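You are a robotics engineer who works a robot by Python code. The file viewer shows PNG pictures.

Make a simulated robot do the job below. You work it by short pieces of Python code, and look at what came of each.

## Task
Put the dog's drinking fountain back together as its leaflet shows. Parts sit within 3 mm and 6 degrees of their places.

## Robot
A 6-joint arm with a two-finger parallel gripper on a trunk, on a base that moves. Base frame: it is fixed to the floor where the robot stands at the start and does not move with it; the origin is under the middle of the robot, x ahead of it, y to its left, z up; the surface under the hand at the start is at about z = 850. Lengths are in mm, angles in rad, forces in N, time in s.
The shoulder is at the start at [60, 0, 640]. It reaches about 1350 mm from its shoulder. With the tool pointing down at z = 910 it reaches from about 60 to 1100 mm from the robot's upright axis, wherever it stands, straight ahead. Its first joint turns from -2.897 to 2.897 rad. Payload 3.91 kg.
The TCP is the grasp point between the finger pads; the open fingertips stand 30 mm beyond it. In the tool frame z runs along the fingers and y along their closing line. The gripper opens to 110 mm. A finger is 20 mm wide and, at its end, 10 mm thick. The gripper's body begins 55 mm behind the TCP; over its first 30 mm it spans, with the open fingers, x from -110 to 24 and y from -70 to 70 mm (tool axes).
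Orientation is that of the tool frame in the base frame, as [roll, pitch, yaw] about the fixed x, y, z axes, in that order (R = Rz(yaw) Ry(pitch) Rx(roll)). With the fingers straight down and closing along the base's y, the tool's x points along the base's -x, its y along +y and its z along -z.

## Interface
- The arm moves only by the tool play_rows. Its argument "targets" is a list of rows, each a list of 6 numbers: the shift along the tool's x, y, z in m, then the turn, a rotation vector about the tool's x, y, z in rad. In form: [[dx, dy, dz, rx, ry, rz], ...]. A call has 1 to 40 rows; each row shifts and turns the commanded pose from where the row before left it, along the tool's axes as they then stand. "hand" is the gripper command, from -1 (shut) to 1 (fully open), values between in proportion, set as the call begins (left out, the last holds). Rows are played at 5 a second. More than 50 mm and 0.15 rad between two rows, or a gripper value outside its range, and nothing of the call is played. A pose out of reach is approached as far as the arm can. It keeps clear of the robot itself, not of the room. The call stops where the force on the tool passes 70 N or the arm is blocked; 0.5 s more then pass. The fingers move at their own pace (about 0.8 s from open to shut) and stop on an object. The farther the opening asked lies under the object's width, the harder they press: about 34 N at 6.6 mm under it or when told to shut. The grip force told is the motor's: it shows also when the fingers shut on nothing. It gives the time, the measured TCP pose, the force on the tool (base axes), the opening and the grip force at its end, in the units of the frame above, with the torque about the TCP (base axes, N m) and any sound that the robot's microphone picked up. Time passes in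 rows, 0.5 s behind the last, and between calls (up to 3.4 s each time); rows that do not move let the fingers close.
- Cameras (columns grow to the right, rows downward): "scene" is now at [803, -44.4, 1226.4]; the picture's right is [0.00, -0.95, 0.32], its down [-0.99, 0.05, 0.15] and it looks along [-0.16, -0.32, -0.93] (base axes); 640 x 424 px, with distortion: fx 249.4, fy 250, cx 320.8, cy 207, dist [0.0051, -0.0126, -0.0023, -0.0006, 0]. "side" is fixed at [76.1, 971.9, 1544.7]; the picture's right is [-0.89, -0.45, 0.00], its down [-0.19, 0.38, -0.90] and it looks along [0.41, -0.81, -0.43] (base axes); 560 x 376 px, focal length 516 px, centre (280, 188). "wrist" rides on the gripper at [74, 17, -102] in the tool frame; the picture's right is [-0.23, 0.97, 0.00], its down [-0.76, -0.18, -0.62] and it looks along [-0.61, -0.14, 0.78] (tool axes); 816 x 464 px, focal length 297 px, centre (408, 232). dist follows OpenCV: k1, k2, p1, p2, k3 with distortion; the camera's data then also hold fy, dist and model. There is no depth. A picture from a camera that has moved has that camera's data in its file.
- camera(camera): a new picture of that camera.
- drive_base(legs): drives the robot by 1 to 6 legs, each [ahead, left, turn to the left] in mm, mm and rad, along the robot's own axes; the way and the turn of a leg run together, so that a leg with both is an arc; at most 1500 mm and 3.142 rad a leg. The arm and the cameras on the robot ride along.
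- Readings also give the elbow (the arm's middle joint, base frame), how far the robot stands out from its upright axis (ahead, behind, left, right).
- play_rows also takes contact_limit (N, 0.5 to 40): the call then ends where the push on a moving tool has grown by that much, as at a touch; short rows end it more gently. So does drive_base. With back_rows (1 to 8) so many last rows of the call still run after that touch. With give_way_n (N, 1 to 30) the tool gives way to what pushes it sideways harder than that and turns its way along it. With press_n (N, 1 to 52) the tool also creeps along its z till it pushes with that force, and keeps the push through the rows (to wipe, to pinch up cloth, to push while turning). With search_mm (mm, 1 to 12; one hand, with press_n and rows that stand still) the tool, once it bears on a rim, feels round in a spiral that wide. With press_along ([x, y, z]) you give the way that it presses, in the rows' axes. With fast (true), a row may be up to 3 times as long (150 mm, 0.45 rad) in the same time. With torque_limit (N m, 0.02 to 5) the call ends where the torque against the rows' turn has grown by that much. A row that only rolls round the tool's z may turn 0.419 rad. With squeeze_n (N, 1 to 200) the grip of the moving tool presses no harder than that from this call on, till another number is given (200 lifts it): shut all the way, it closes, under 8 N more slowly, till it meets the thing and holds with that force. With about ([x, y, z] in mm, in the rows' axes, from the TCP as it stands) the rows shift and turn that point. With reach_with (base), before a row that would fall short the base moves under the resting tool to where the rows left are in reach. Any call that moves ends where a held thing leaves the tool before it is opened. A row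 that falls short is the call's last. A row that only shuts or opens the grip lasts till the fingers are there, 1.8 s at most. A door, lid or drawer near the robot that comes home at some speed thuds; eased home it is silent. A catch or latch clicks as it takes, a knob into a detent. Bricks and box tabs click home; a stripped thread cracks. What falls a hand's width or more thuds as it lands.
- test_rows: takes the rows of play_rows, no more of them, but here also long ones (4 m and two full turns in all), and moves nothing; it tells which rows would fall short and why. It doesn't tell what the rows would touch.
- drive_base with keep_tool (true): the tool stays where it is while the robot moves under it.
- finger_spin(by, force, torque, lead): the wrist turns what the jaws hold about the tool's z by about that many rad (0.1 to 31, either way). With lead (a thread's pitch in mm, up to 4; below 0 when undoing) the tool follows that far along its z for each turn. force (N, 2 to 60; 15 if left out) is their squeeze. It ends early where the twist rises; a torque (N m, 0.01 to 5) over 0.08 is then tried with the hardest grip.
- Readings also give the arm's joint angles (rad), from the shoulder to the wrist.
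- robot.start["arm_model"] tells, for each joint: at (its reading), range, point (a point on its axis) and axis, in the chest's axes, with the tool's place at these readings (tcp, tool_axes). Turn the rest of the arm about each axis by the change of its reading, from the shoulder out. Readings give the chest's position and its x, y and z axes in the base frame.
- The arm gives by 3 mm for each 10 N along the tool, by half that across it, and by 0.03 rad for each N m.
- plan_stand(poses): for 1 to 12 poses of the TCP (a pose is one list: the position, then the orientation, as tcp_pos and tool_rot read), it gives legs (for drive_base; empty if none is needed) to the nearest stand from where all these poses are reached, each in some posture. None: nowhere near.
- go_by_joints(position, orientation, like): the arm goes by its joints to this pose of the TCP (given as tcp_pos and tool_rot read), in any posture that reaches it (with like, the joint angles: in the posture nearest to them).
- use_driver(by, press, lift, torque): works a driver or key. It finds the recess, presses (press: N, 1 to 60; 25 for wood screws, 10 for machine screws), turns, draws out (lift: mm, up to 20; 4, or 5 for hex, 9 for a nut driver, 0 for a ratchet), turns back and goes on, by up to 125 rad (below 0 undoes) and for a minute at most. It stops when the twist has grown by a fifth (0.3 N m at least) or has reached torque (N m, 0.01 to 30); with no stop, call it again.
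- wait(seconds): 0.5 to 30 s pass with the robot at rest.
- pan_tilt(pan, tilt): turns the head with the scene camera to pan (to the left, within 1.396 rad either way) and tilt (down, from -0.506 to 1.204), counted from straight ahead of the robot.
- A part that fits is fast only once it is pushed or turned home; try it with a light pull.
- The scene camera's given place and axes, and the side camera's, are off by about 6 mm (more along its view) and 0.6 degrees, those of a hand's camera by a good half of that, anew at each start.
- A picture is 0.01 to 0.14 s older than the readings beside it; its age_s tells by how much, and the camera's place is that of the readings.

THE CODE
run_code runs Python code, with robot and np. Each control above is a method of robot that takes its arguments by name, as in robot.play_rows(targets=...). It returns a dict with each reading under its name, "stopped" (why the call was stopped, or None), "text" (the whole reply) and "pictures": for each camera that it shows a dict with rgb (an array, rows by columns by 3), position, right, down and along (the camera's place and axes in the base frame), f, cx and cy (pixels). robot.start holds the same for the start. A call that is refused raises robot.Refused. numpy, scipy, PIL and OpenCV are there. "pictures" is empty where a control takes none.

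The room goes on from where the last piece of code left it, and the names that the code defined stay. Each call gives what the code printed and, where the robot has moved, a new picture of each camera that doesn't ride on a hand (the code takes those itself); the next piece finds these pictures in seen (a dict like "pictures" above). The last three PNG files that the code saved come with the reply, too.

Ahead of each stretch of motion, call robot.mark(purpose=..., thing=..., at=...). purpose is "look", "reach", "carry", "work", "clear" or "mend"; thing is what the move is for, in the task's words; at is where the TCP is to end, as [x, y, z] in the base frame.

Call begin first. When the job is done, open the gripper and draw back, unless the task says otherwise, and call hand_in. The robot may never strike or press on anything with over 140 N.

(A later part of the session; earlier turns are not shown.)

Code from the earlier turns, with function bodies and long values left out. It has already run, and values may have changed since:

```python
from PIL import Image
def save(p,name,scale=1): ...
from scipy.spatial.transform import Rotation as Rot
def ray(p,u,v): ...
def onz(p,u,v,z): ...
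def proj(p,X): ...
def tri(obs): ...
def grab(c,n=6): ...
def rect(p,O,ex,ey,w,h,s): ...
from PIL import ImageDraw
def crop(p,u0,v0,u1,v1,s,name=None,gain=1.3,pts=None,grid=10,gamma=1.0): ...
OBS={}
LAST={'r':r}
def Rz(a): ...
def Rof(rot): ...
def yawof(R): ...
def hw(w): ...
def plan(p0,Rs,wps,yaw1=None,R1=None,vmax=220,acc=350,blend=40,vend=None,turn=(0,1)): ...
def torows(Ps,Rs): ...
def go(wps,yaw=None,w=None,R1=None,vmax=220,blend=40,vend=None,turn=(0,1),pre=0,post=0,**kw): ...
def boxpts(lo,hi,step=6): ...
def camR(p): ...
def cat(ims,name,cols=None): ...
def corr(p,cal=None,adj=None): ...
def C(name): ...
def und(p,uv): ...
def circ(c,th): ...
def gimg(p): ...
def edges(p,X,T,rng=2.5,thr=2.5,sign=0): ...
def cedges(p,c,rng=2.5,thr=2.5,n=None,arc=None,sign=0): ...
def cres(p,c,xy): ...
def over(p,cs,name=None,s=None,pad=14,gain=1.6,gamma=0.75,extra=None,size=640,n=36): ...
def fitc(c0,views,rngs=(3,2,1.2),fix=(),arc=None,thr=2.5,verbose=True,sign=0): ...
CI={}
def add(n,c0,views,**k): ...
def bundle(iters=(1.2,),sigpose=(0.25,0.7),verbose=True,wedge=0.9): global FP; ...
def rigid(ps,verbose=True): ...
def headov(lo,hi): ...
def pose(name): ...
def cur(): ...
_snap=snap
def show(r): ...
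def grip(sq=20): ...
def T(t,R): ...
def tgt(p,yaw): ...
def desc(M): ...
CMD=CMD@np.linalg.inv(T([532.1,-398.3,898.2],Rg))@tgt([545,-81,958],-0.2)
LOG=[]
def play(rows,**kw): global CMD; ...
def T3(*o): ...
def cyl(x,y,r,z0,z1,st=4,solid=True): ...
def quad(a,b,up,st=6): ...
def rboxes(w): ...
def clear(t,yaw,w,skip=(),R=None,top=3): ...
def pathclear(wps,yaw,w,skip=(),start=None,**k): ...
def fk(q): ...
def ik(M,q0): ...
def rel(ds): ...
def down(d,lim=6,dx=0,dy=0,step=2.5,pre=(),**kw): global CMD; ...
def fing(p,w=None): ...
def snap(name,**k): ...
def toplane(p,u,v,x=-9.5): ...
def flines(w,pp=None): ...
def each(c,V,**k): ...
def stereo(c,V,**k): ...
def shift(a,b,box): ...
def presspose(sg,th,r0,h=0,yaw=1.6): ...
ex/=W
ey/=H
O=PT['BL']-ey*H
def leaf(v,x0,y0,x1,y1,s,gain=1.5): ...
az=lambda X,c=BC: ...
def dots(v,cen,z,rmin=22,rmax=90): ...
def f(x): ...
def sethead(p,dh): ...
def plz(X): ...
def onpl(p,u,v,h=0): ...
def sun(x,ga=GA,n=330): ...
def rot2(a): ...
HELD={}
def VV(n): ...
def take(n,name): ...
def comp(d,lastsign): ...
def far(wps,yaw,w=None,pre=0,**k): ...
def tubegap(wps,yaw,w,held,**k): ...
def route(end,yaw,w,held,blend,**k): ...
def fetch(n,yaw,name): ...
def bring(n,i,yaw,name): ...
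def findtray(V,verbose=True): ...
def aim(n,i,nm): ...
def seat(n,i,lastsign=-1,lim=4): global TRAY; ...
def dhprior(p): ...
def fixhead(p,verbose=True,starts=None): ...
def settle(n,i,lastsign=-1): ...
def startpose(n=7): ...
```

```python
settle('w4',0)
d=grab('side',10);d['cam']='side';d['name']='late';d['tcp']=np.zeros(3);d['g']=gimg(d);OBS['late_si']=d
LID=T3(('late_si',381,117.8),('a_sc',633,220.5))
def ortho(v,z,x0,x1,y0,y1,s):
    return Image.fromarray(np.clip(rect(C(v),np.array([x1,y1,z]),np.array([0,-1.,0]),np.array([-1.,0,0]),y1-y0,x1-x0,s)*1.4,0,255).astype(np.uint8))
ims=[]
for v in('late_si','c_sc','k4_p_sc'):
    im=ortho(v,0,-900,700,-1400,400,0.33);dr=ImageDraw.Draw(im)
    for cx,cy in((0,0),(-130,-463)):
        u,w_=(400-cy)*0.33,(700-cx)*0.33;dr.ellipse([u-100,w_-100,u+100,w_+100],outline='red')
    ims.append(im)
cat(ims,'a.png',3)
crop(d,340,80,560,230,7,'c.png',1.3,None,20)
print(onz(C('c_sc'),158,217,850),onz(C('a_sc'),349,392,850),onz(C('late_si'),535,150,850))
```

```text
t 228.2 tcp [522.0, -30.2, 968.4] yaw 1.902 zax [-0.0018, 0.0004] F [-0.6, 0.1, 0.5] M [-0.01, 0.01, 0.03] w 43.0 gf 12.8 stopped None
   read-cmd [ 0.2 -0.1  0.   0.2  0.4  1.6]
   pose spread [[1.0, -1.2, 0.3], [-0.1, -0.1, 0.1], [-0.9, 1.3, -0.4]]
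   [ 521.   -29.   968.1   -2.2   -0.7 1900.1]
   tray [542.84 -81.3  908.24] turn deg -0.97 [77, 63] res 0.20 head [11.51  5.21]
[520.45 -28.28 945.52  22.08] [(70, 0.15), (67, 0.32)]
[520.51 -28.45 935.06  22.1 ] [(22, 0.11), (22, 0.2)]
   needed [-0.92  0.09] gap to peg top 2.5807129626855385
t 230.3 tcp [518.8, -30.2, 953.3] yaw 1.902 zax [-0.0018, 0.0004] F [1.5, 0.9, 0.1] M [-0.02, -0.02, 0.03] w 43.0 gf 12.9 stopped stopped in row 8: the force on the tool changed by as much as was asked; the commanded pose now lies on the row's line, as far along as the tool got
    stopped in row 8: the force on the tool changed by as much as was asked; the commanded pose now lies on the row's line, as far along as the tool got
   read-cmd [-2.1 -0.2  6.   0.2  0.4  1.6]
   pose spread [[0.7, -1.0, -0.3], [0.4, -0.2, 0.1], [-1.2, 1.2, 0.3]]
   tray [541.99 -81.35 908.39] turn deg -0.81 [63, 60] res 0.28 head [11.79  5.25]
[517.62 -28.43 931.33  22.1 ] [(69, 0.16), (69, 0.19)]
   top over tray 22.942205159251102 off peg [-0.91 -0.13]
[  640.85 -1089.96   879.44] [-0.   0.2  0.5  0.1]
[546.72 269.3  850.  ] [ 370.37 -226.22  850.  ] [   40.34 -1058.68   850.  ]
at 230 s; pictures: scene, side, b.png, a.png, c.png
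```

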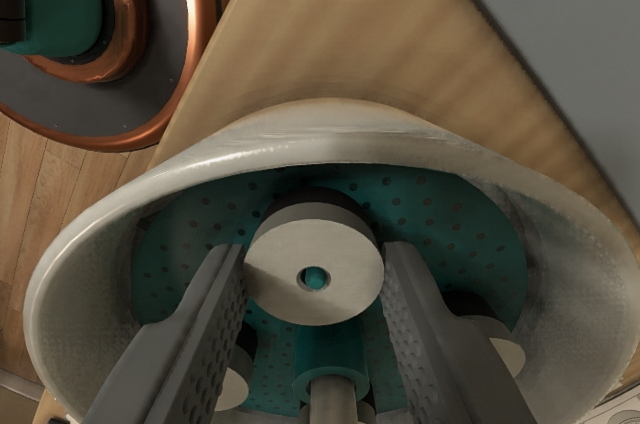

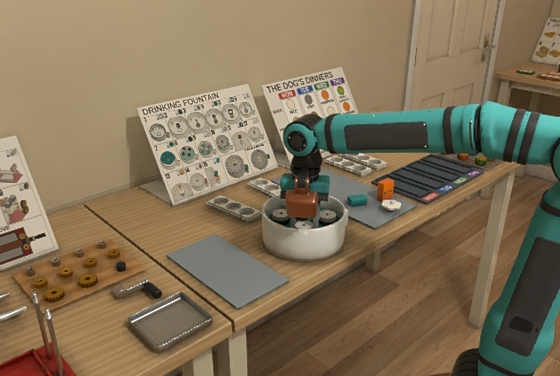

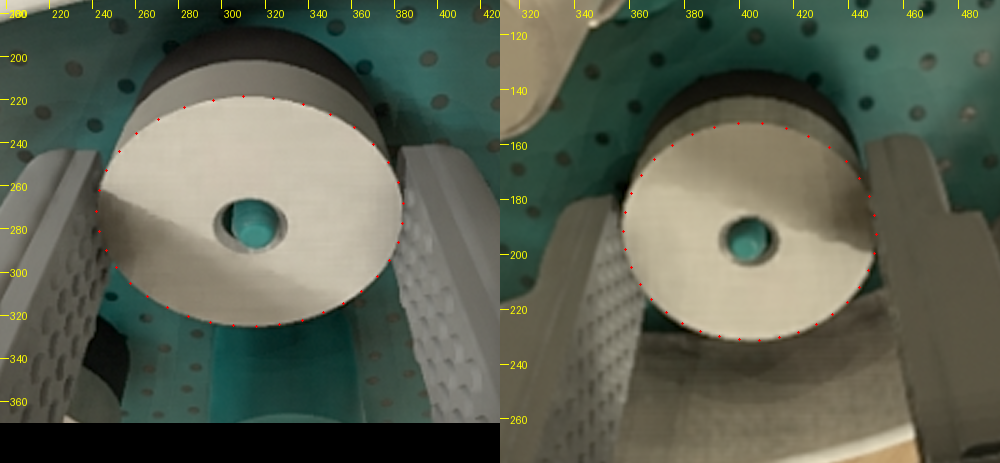

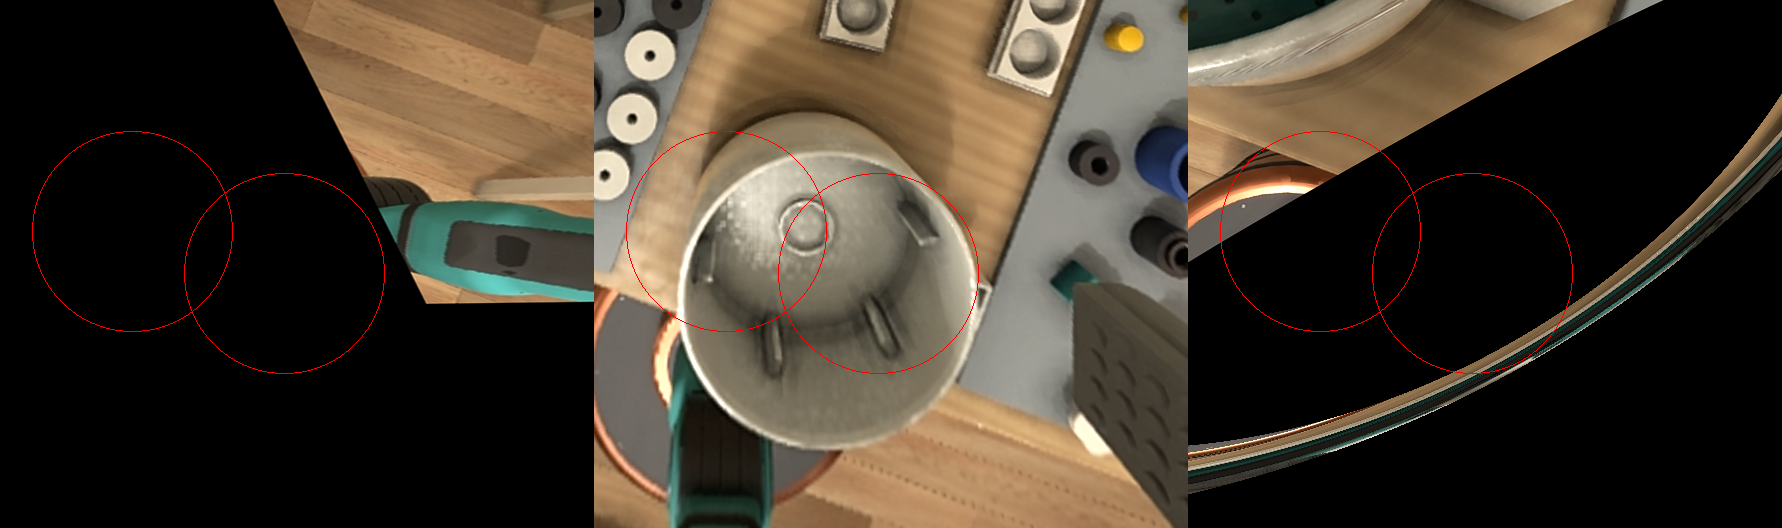

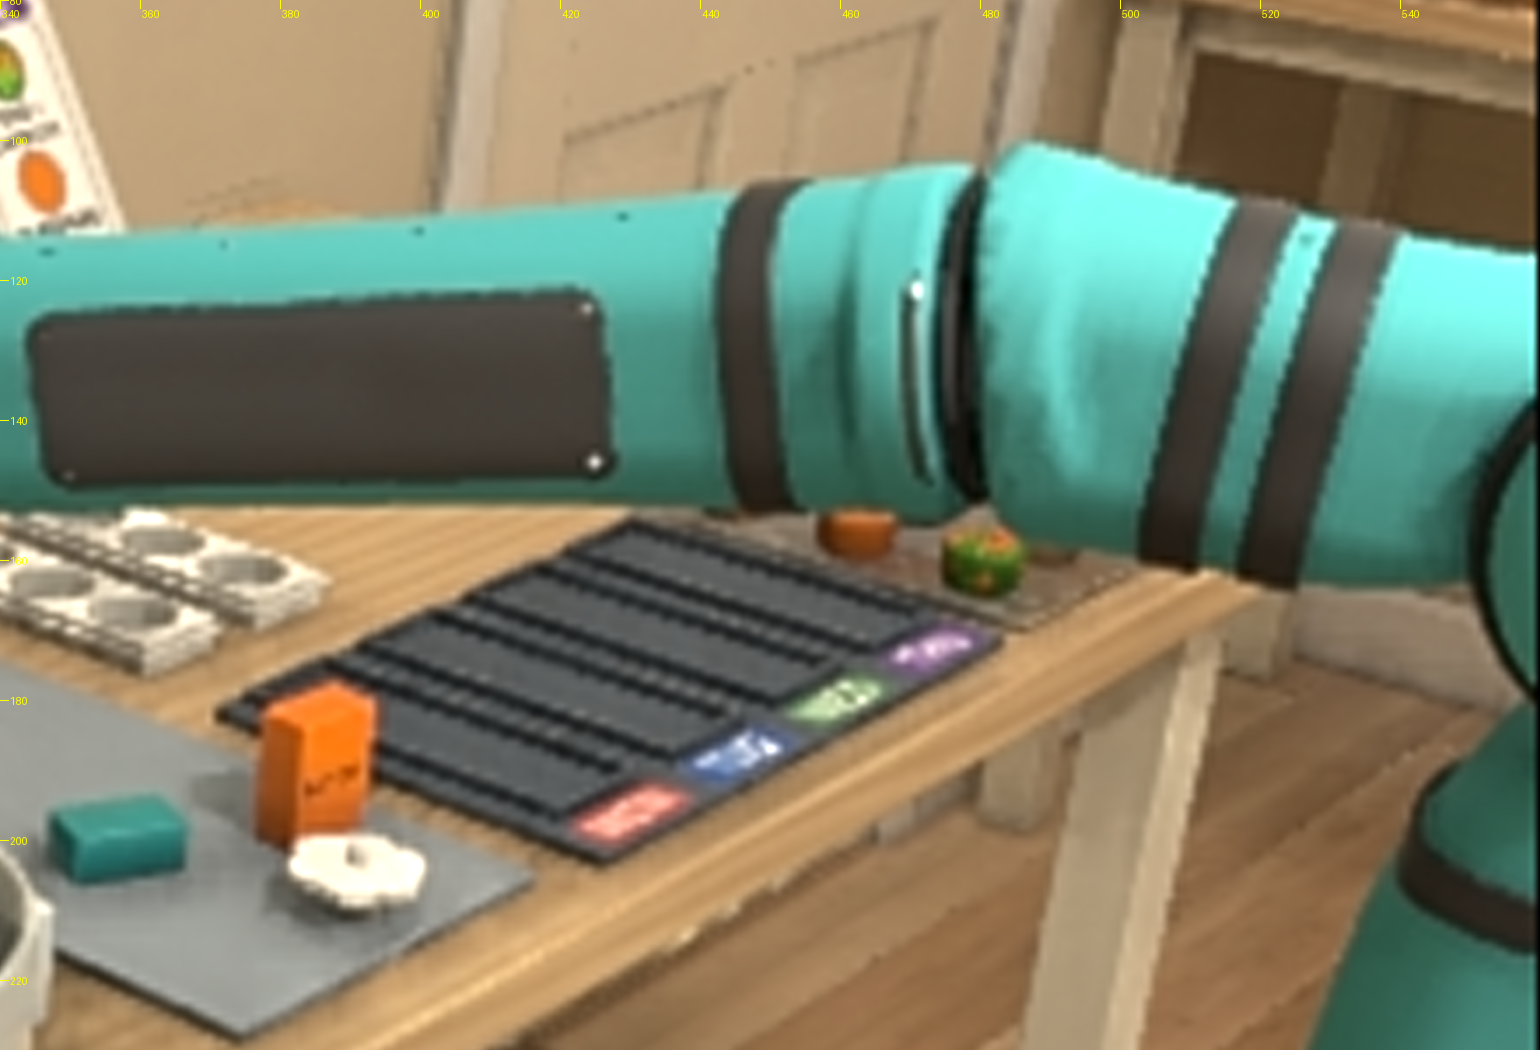

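```python
t,R=cur()
robot.mark(purpose='clear',thing='white filter disc',at=[t[0],t[1],1060])
go([[t[0],t[1],1060]],w=54,pre=2,vmax=160)
s,w,d=snap('up1',cams=('scene','wrist','side'))
ims=[]
for v in('up1_sc','tr_p_sc','up1_wr'):
    im=ortho(v,0,-900,700,-1400,400,0.33);dr=ImageDraw.Draw(im)
    for cx,cy in((0,0),(-130,-463)):
        u,w_=(400-cy)*0.33,(700-cx)*0.33;dr.ellipse([u-100,w_-100,u+100,w_+100],outline='red')
    ims.append(im)
cat(ims,'a.png',3);save(s,'b.png',2);save(w,'c.png',2)
print(robot.plan_stand(poses=[[641,-1090,895,np.pi,0,1.6-np.pi],[641,-1090,980,np.pi,0,1.6-np.pi],[543,-82,1070,np.pi,0,1.6-np.pi]])['text'])
```

```text
t 232.6 tcp [519.2, -28.3, 1059.7] yaw 1.902 zax [-0.0018, 0.0004] F [0.5, -0.2, -0.5] M [-0.03, 0.0, -0.01] w 53.9 gf 0.1 stopped None
   read-cmd [-1.7  1.7  0.5 -1.4  0.5  1.6]
   rows 8 miss [ 1.11  0.92 -0.3 ]
   pose spread [[0.1, 0.5, -0.5], [0.9, -0.3, 0.0], [-1.0, -0.2, 0.5]]
legs: [[225.0, -450.0, 0.0]]
at 233 s; pictures: scene, side, a.png, b.png, c.png
```

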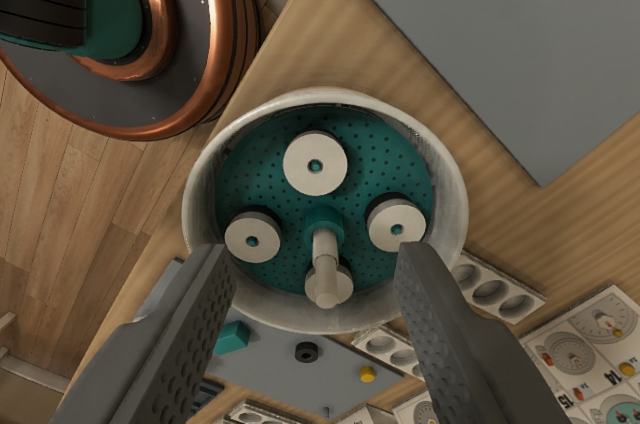

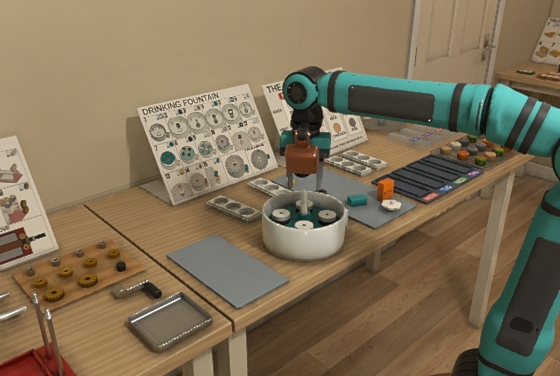

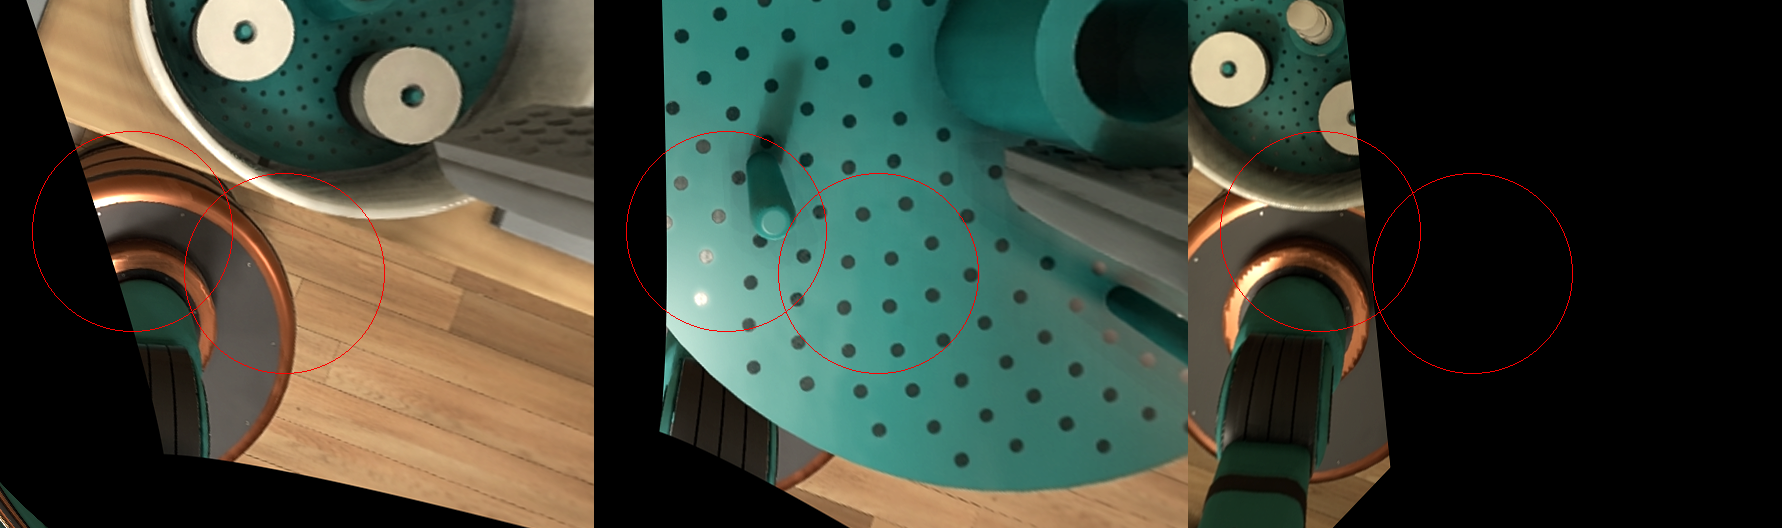

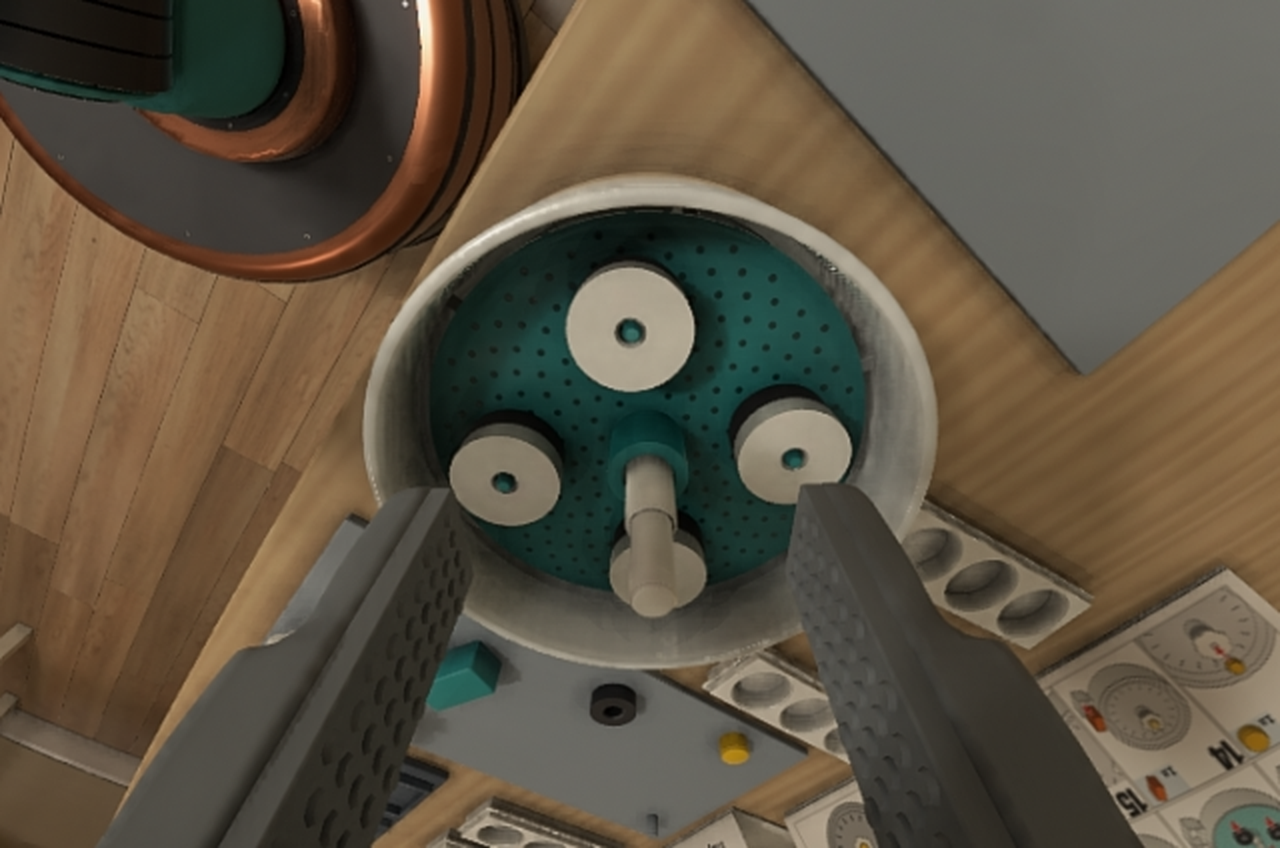

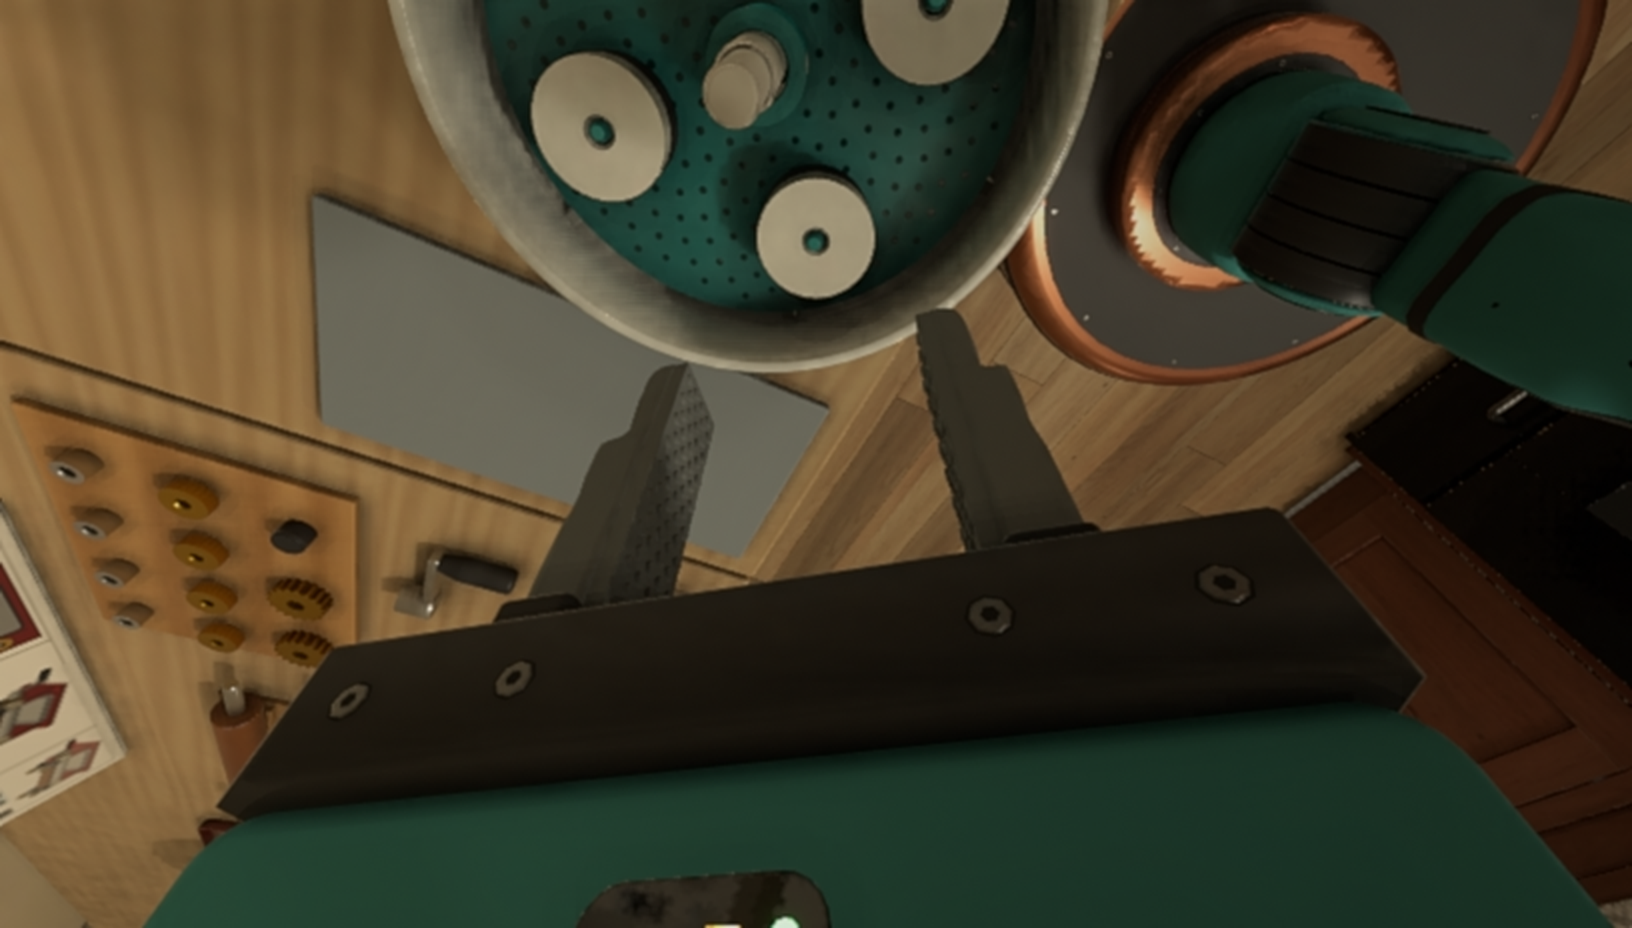

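```python
import inspect
for v in ['a_sc','b_sc','c_sc','b_wr','c_wr']:
    p=C(v);q=proj(p,np.array([O,O+428*ex,O+428*ex+300*ey,O+300*ey]));print(v,np.round(q).tolist())
leaf('b_sc',0,0,428,300,3.2,1.5).save('a.png')
leaf('c_sc',0,0,428,300,3.2,1.5).save('b.png')
save(OBS['late_si'],'c.png',2)
```

```text
a_sc [[123.0, 1479.0], [693.0, 35.0], [474.0, 156.0], [260.0, 46.0]]
b_sc [[377.0, 73.0], [682.0, 246.0], [504.0, 368.0], [278.0, 271.0]]
c_sc [[7070.0, -19362.0], [-3049800191.0, 1279309045.0], [671.0, 36.0], [390.0, -147.0]]
b_wr [[384.0, 414.0], [72.0, 395.0], [158.0, 202.0], [400.0, 226.0]]
c_wr [[385.0, 413.0], [73.0, 395.0], [159.0, 203.0], [400.0, 226.0]]
at 233 s; pictures: a.png, b.png, c.png
```

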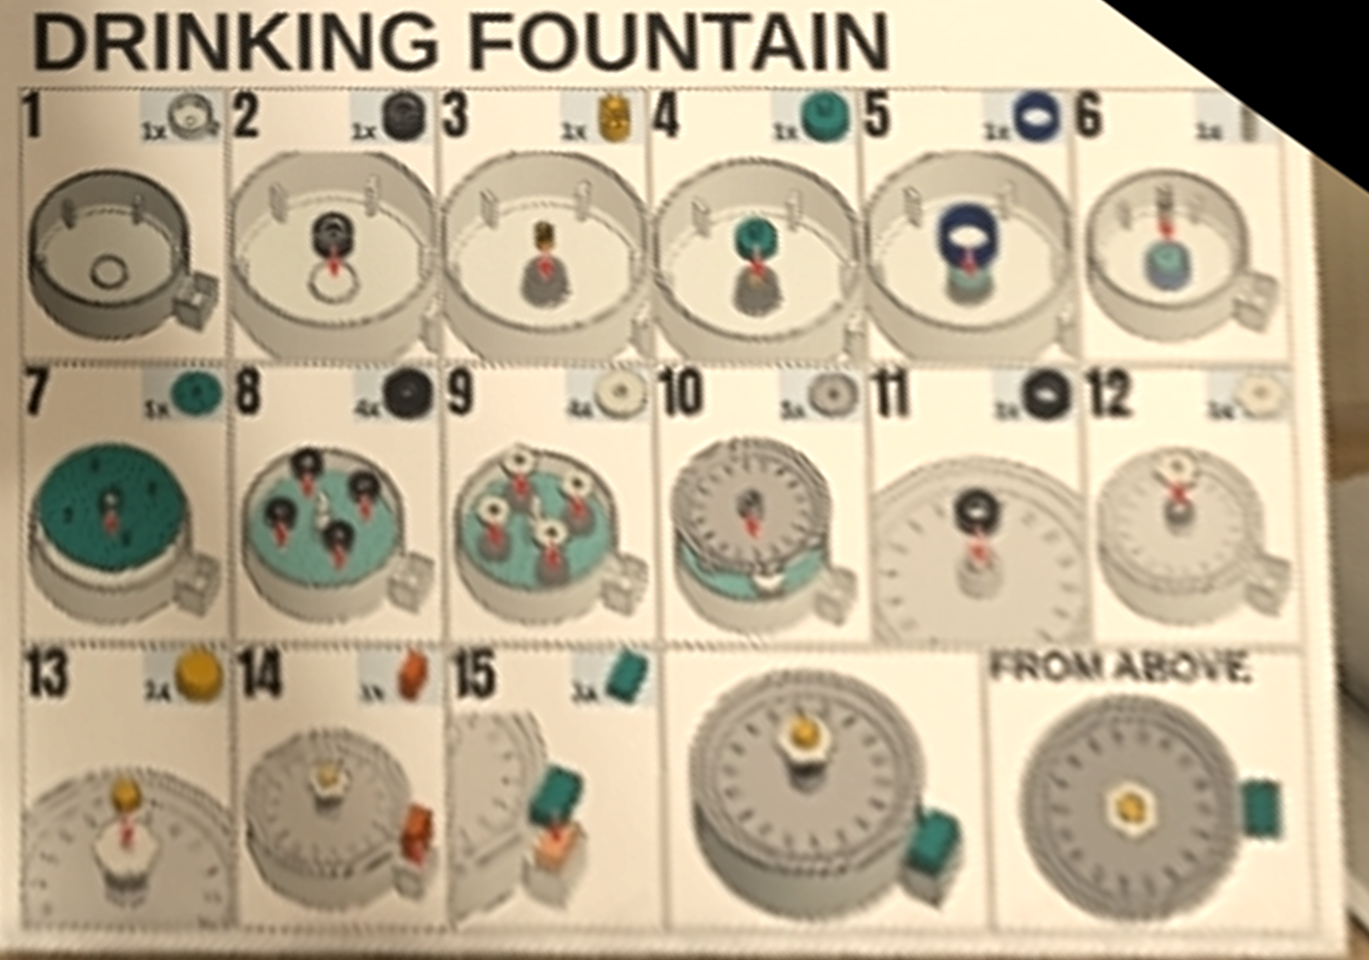

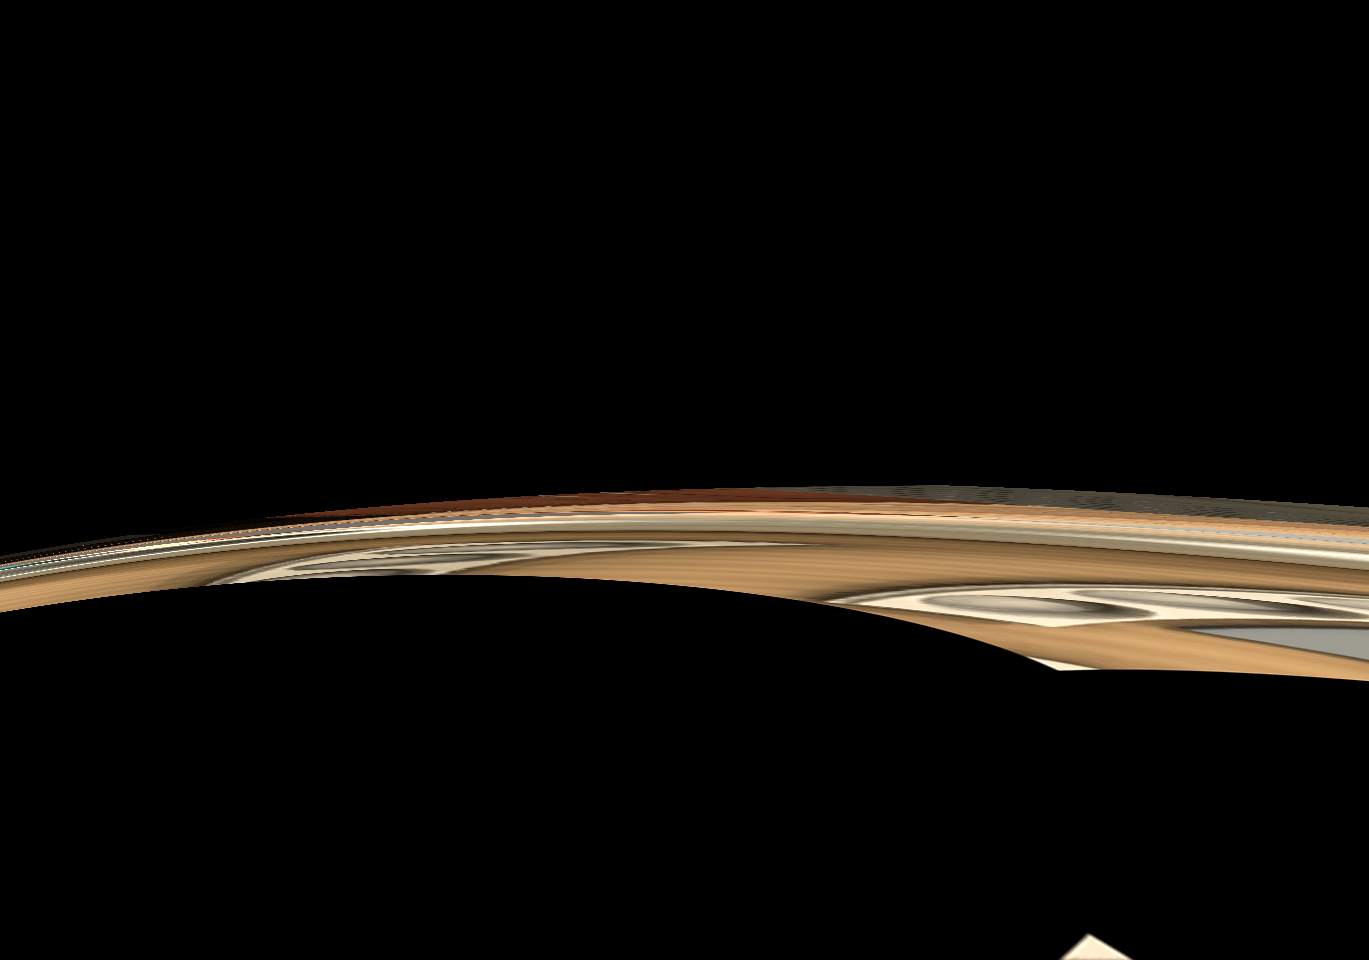

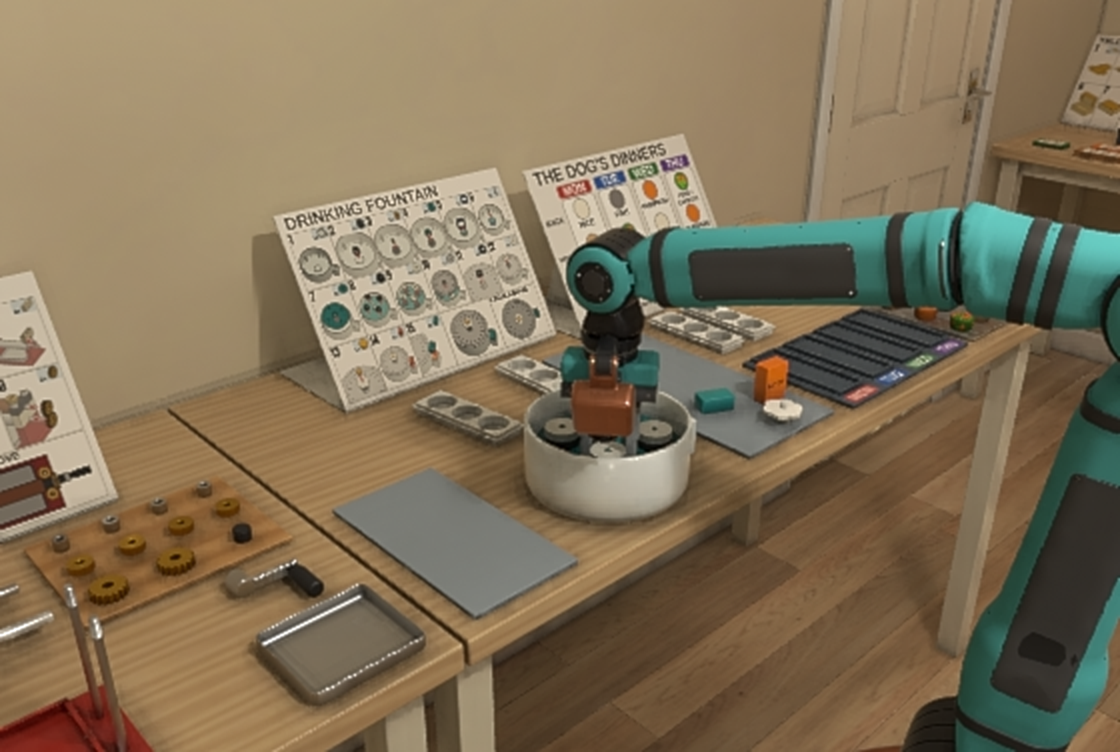

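```python
LID=np.array([641,-1090,879.])
res=[]
for k in OBS:
    try:
        p=C(k);d=LID-np.array(p['position'])
        if d@np.array(p['along'])<50: continue
        q=proj(p,LID);h,w=p['rgb'].shape[:2]
        if 10<q[0]<w-10 and 10<q[1]<h-10: res.append((round(float(np.linalg.norm(d))),k,np.round(q).tolist(),round(float(p['position'][2]))))
    except Exception as e: pass
print(sorted(res))
print(LAST['r']['text'])
```

```text
[(692, 'imp_h_sc', [81.0, 139.0], 984), (782, 'pump_h_wr', [177.0, 436.0], 1065), (1065, 'k2_s_sc', [241.0, 168.0], 975), (1068, 'k2_p_sc', [462.0, 261.0], 1006), (1138, 'c_sc', [381.0, 198.0], 1225), (2239, 'b_si', [381.0, 118.0], 1546), (2239, 'c_si', [381.0, 118.0], 1546), (2239, 'late_si', [381.0, 118.0], 1546), (2239, 'pump_h_si', [381.0, 118.0], 1546), (2239, 'tr_p_si', [381.0, 118.0], 1546), (2239, 'up1_si', [381.0, 118.0], 1546)]
time: 232.6
tcp_pos: [519.2, -28.3, 1059.7]
tool_rot: [3.14, 0.001, -1.24]
ft_force: [0.5, -0.2, -0.5]
moment: [-0.03, 0.0, -0.01]
gripper_width: 53.9
gripper_force: 0.1
joint angles: [0.065, -0.227, 0.0, 1.812, 0.002, 1.557, -1.965]
elbow: [-30.1, 5.5, 1229.5]
joints allow a turn about the tool's z of: [4.887, -1.047]
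robot x, y, heading: [-1.4, 3.7, -0.0]
stands out: [581.0, 305.0, 305.0, 305.0]
chest position: [60.5, -0.3, 639.8]
chest axes: [[1.0, 0.0, -0.0019], [0.0, 1.0, 0.0001], [0.0019, -0.0001, 1.0]]
head pan, tilt: [-0.002, 0.497]
at 233 s; pictures: none, as the robot has not moved
```

```python
save(OBS['c_sc'],'a.png',2);save(OBS['imp_h_sc'],'b.png',2);save(OBS['up1_si'],'c.png',2)
```

```text
at 233 s; pictures: a.png, b.png, c.png
```

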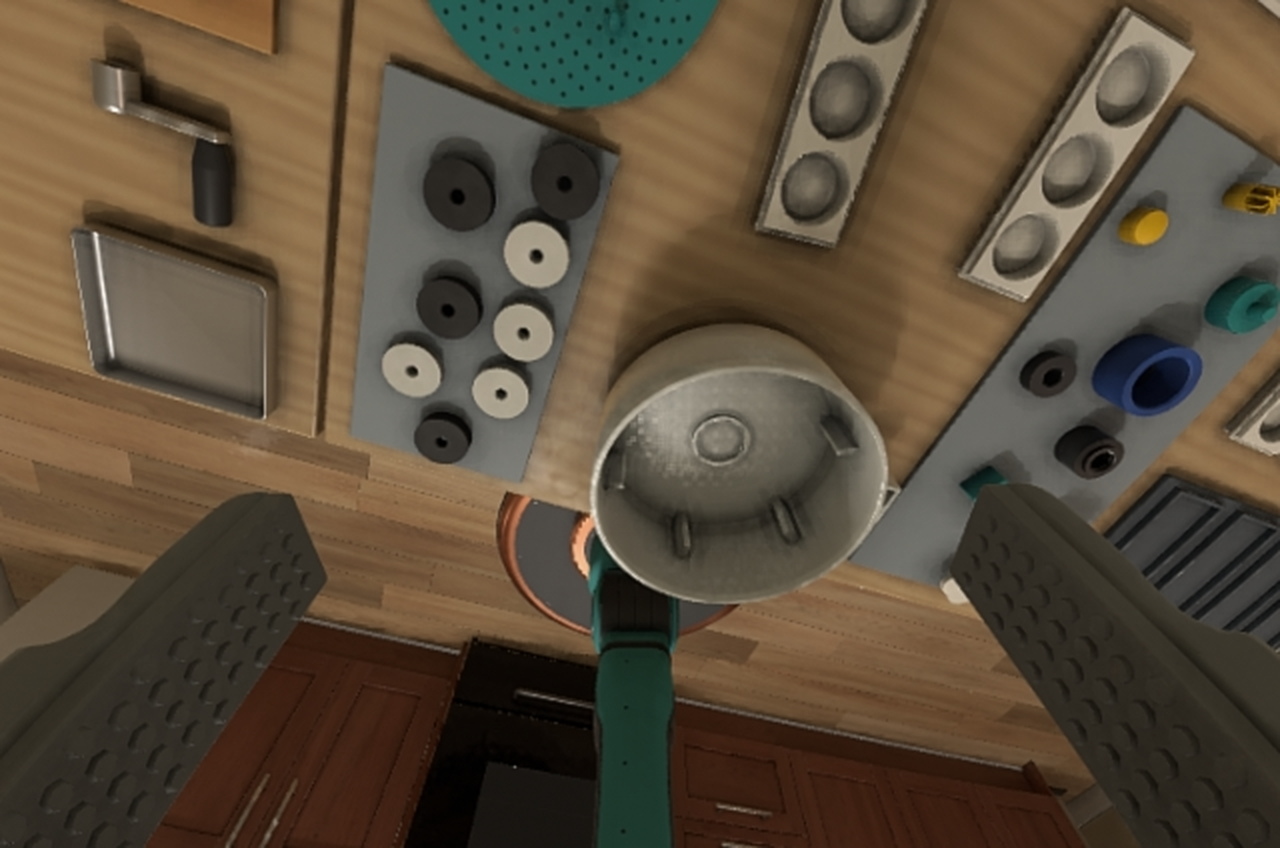

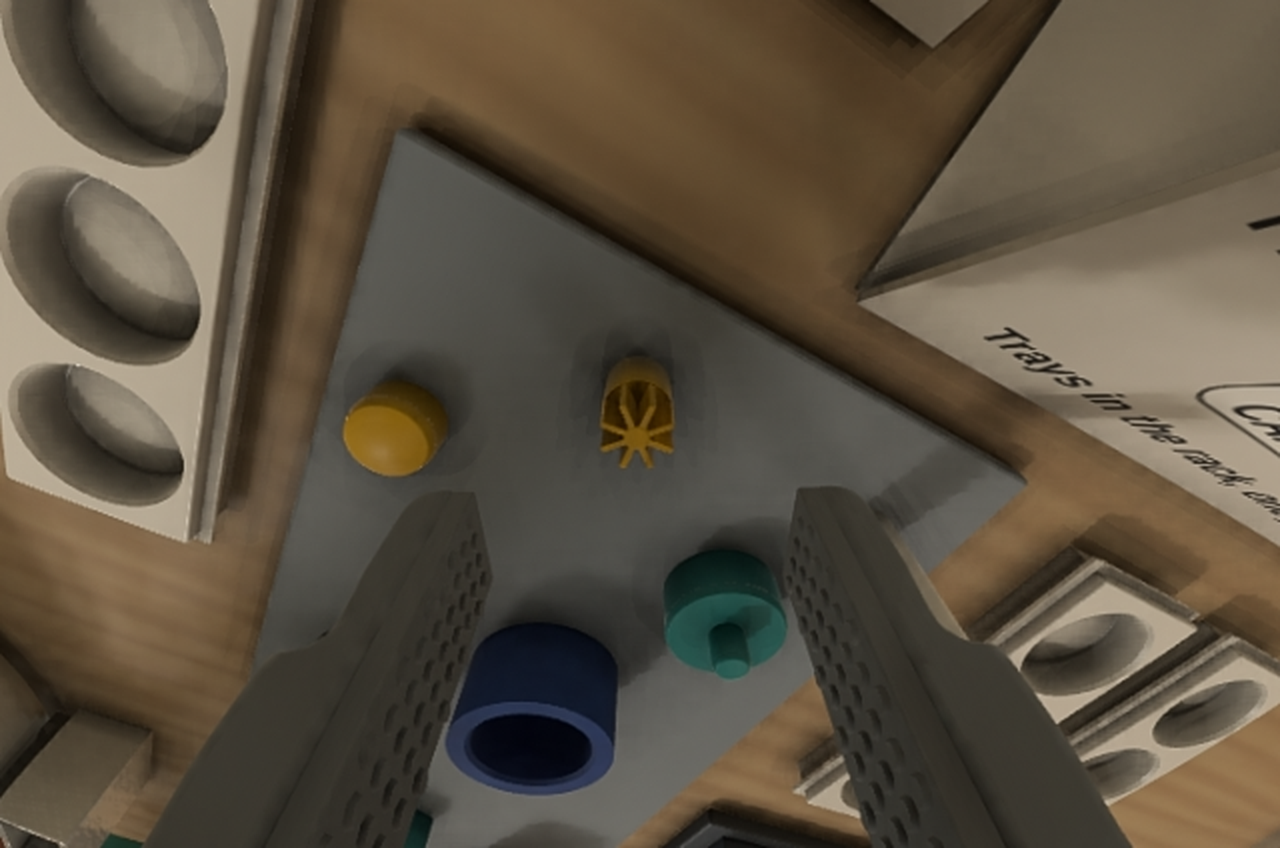

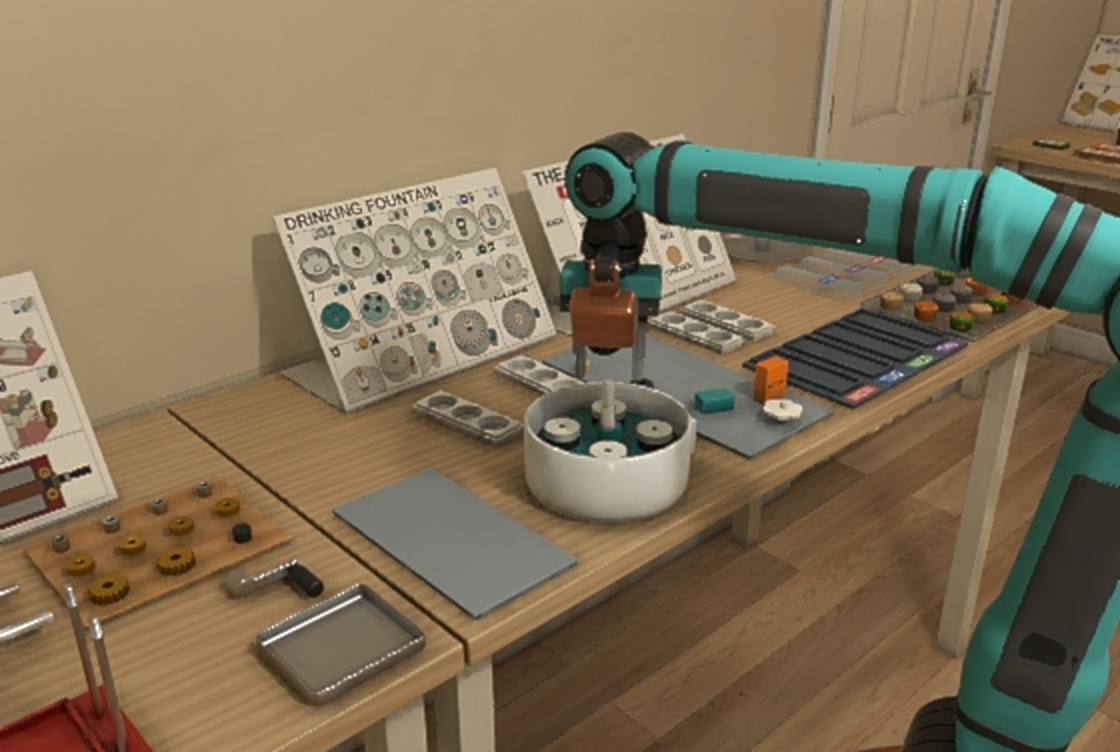

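```python
robot.mark(purpose='reach',thing='lid',at=[641,-1090,900])
r=robot.drive_base(legs=[[-130,-463,0]]);LAST['r']=r;print(r['text'])
CMD=T(r['tcp_pos'],Rof(r['tool_rot']))
o=snap('dr',cams=('scene','wrist','side'))
save(OBS['dr_sc'],'a.png',2);save(OBS['dr_wr'],'b.png',1.6)
```

```text
time: 235.6
tcp_pos: [388.3, -495.8, 1059.7]
tool_rot: [3.14, 0.0, -1.251]
ft_force: [-0.3, -0.5, 1.2]
moment: [0.0, 0.01, -0.03]
gripper_width: 53.9
gripper_force: 0.1
joint angles: [0.065, -0.227, 0.0, 1.812, 0.002, 1.557, -1.965]
elbow: [-161.0, -455.4, 1228.4]
robot x, y, heading: [-131.6, -460.4, -0.01]
stands out: [581.0, 305.0, 305.0, 305.0]
chest position: [-69.9, -461.5, 639.1]
chest axes: [[0.9999, -0.0103, -0.0019], [0.0103, 0.9999, -0.0001], [0.0019, 0.0001, 1.0]]
head pan, tilt: [-0.002, 0.497]
   pose spread [[0.7, -0.1, -0.4], [0.6, -0.1, -0.0], [-1.3, 0.3, 0.4]]
at 236 s; pictures: scene, side, a.png, b.png
```

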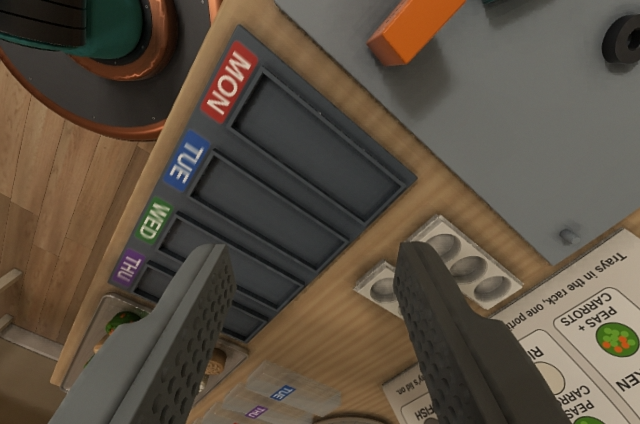

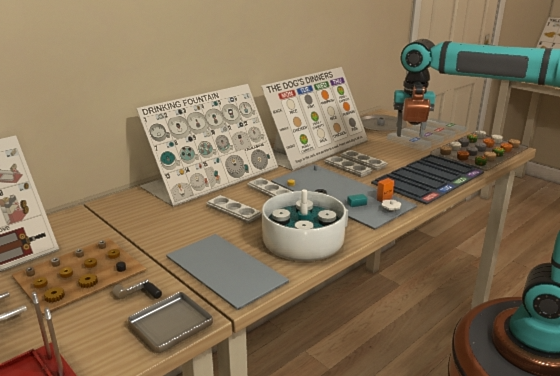

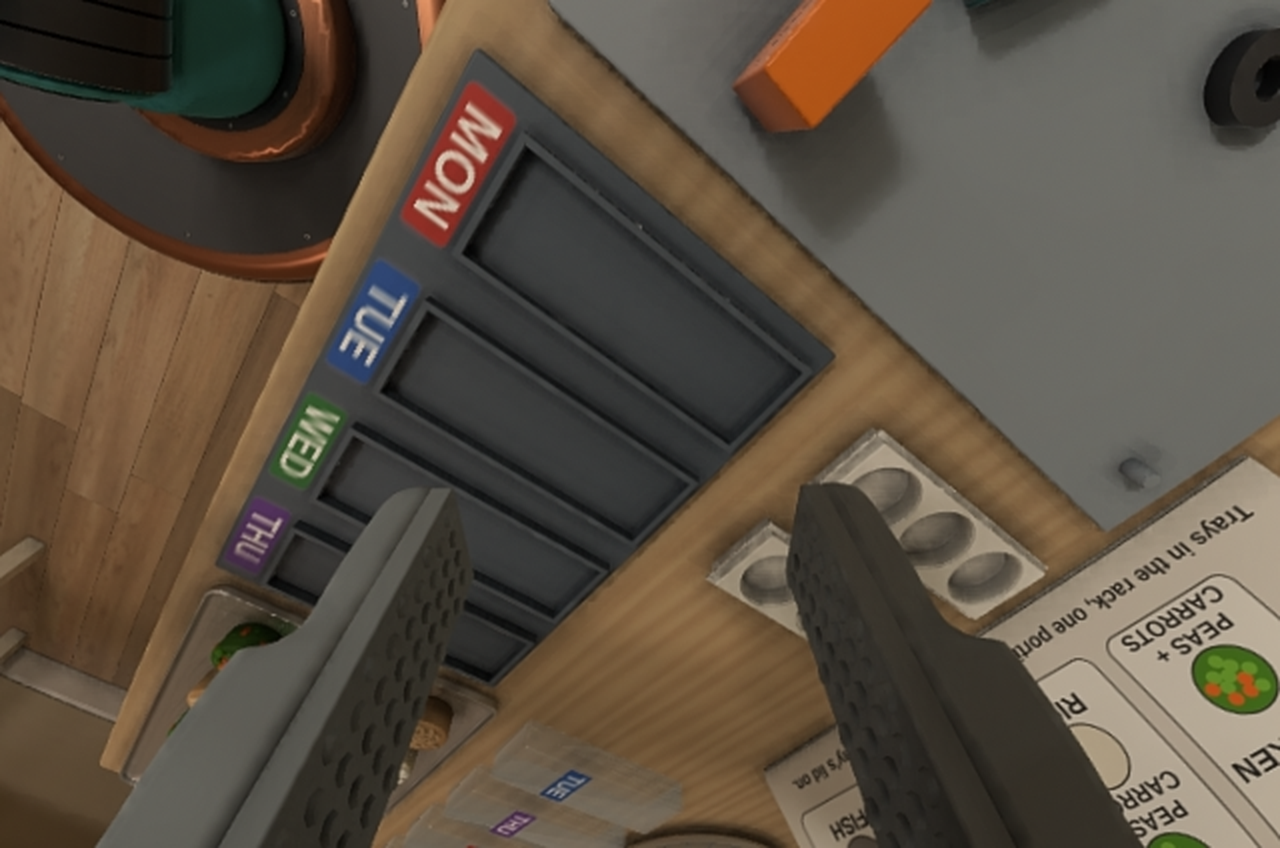

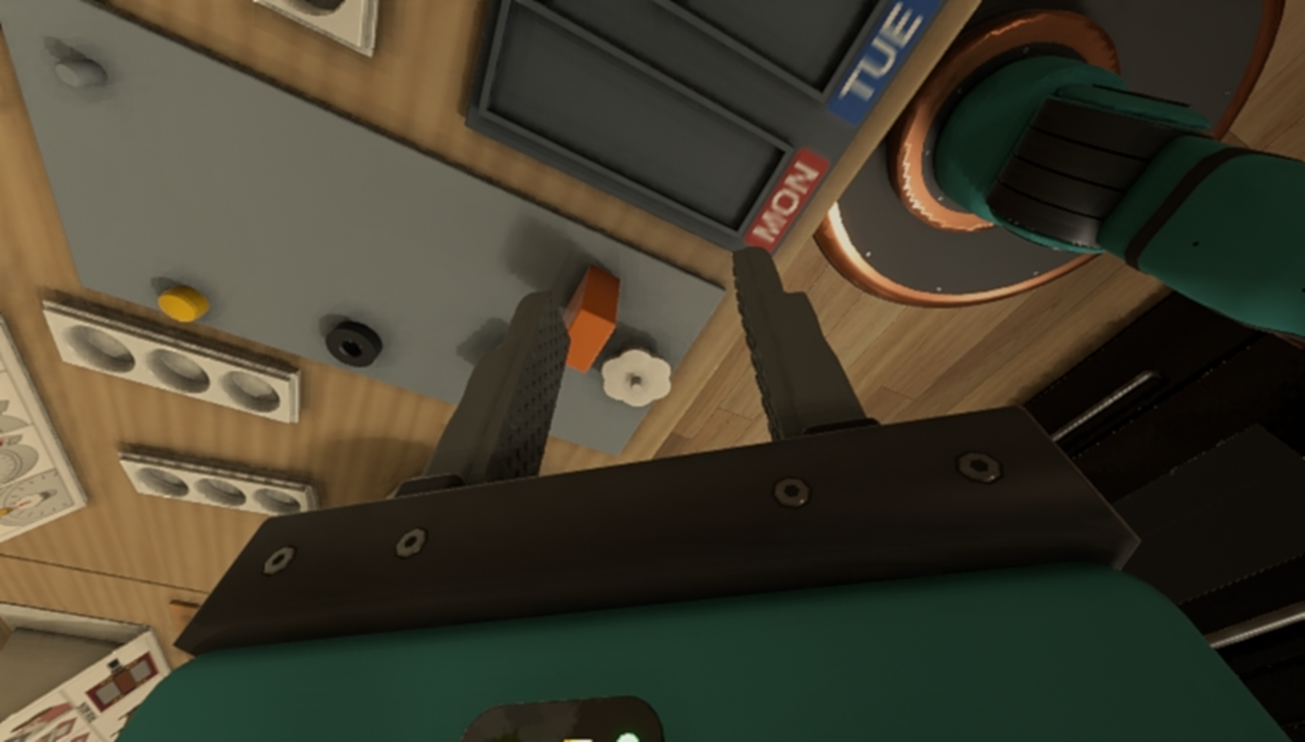

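```python
print(CI['ring_top'],CI['cap'])
c=fitc(CI['ring_top'],['dr_wr'],fix=(2,3));c2=fitc(CI['cap'],['dr_wr'],fix=(2,3));c3=fitc(CI['ring_top'],['dr_sc'],fix=(2,3))
cat([over(C('dr_wr'),[CI['ring_top']],size=400),over(C('dr_wr'),[CI['cap']],size=400),over(C('dr_sc'),[CI['ring_top']],size=400)],'a.png')
over(C('dr_si'),[[641,-1090,879,14],[641,-1090,860,104]],'b.png',size=1000,pad=30)
over(C('up1_si'),[[641,-1090,879,14],[641,-1090,860,104]],'c.png',size=1000,pad=30)
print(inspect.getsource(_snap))
```

```text
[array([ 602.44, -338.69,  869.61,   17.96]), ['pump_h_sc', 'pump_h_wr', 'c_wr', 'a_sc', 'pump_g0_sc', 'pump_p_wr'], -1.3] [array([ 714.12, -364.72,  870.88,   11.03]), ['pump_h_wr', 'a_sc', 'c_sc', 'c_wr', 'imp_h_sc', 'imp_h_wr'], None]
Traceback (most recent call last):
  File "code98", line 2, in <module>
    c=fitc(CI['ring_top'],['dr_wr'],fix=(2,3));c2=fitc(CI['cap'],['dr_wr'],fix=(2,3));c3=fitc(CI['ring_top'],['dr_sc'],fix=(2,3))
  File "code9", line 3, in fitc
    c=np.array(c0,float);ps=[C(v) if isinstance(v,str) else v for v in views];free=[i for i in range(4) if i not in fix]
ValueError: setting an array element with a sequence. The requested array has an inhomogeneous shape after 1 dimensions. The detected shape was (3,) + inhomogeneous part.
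at 236 s; pictures: none, as the robot has not moved
```

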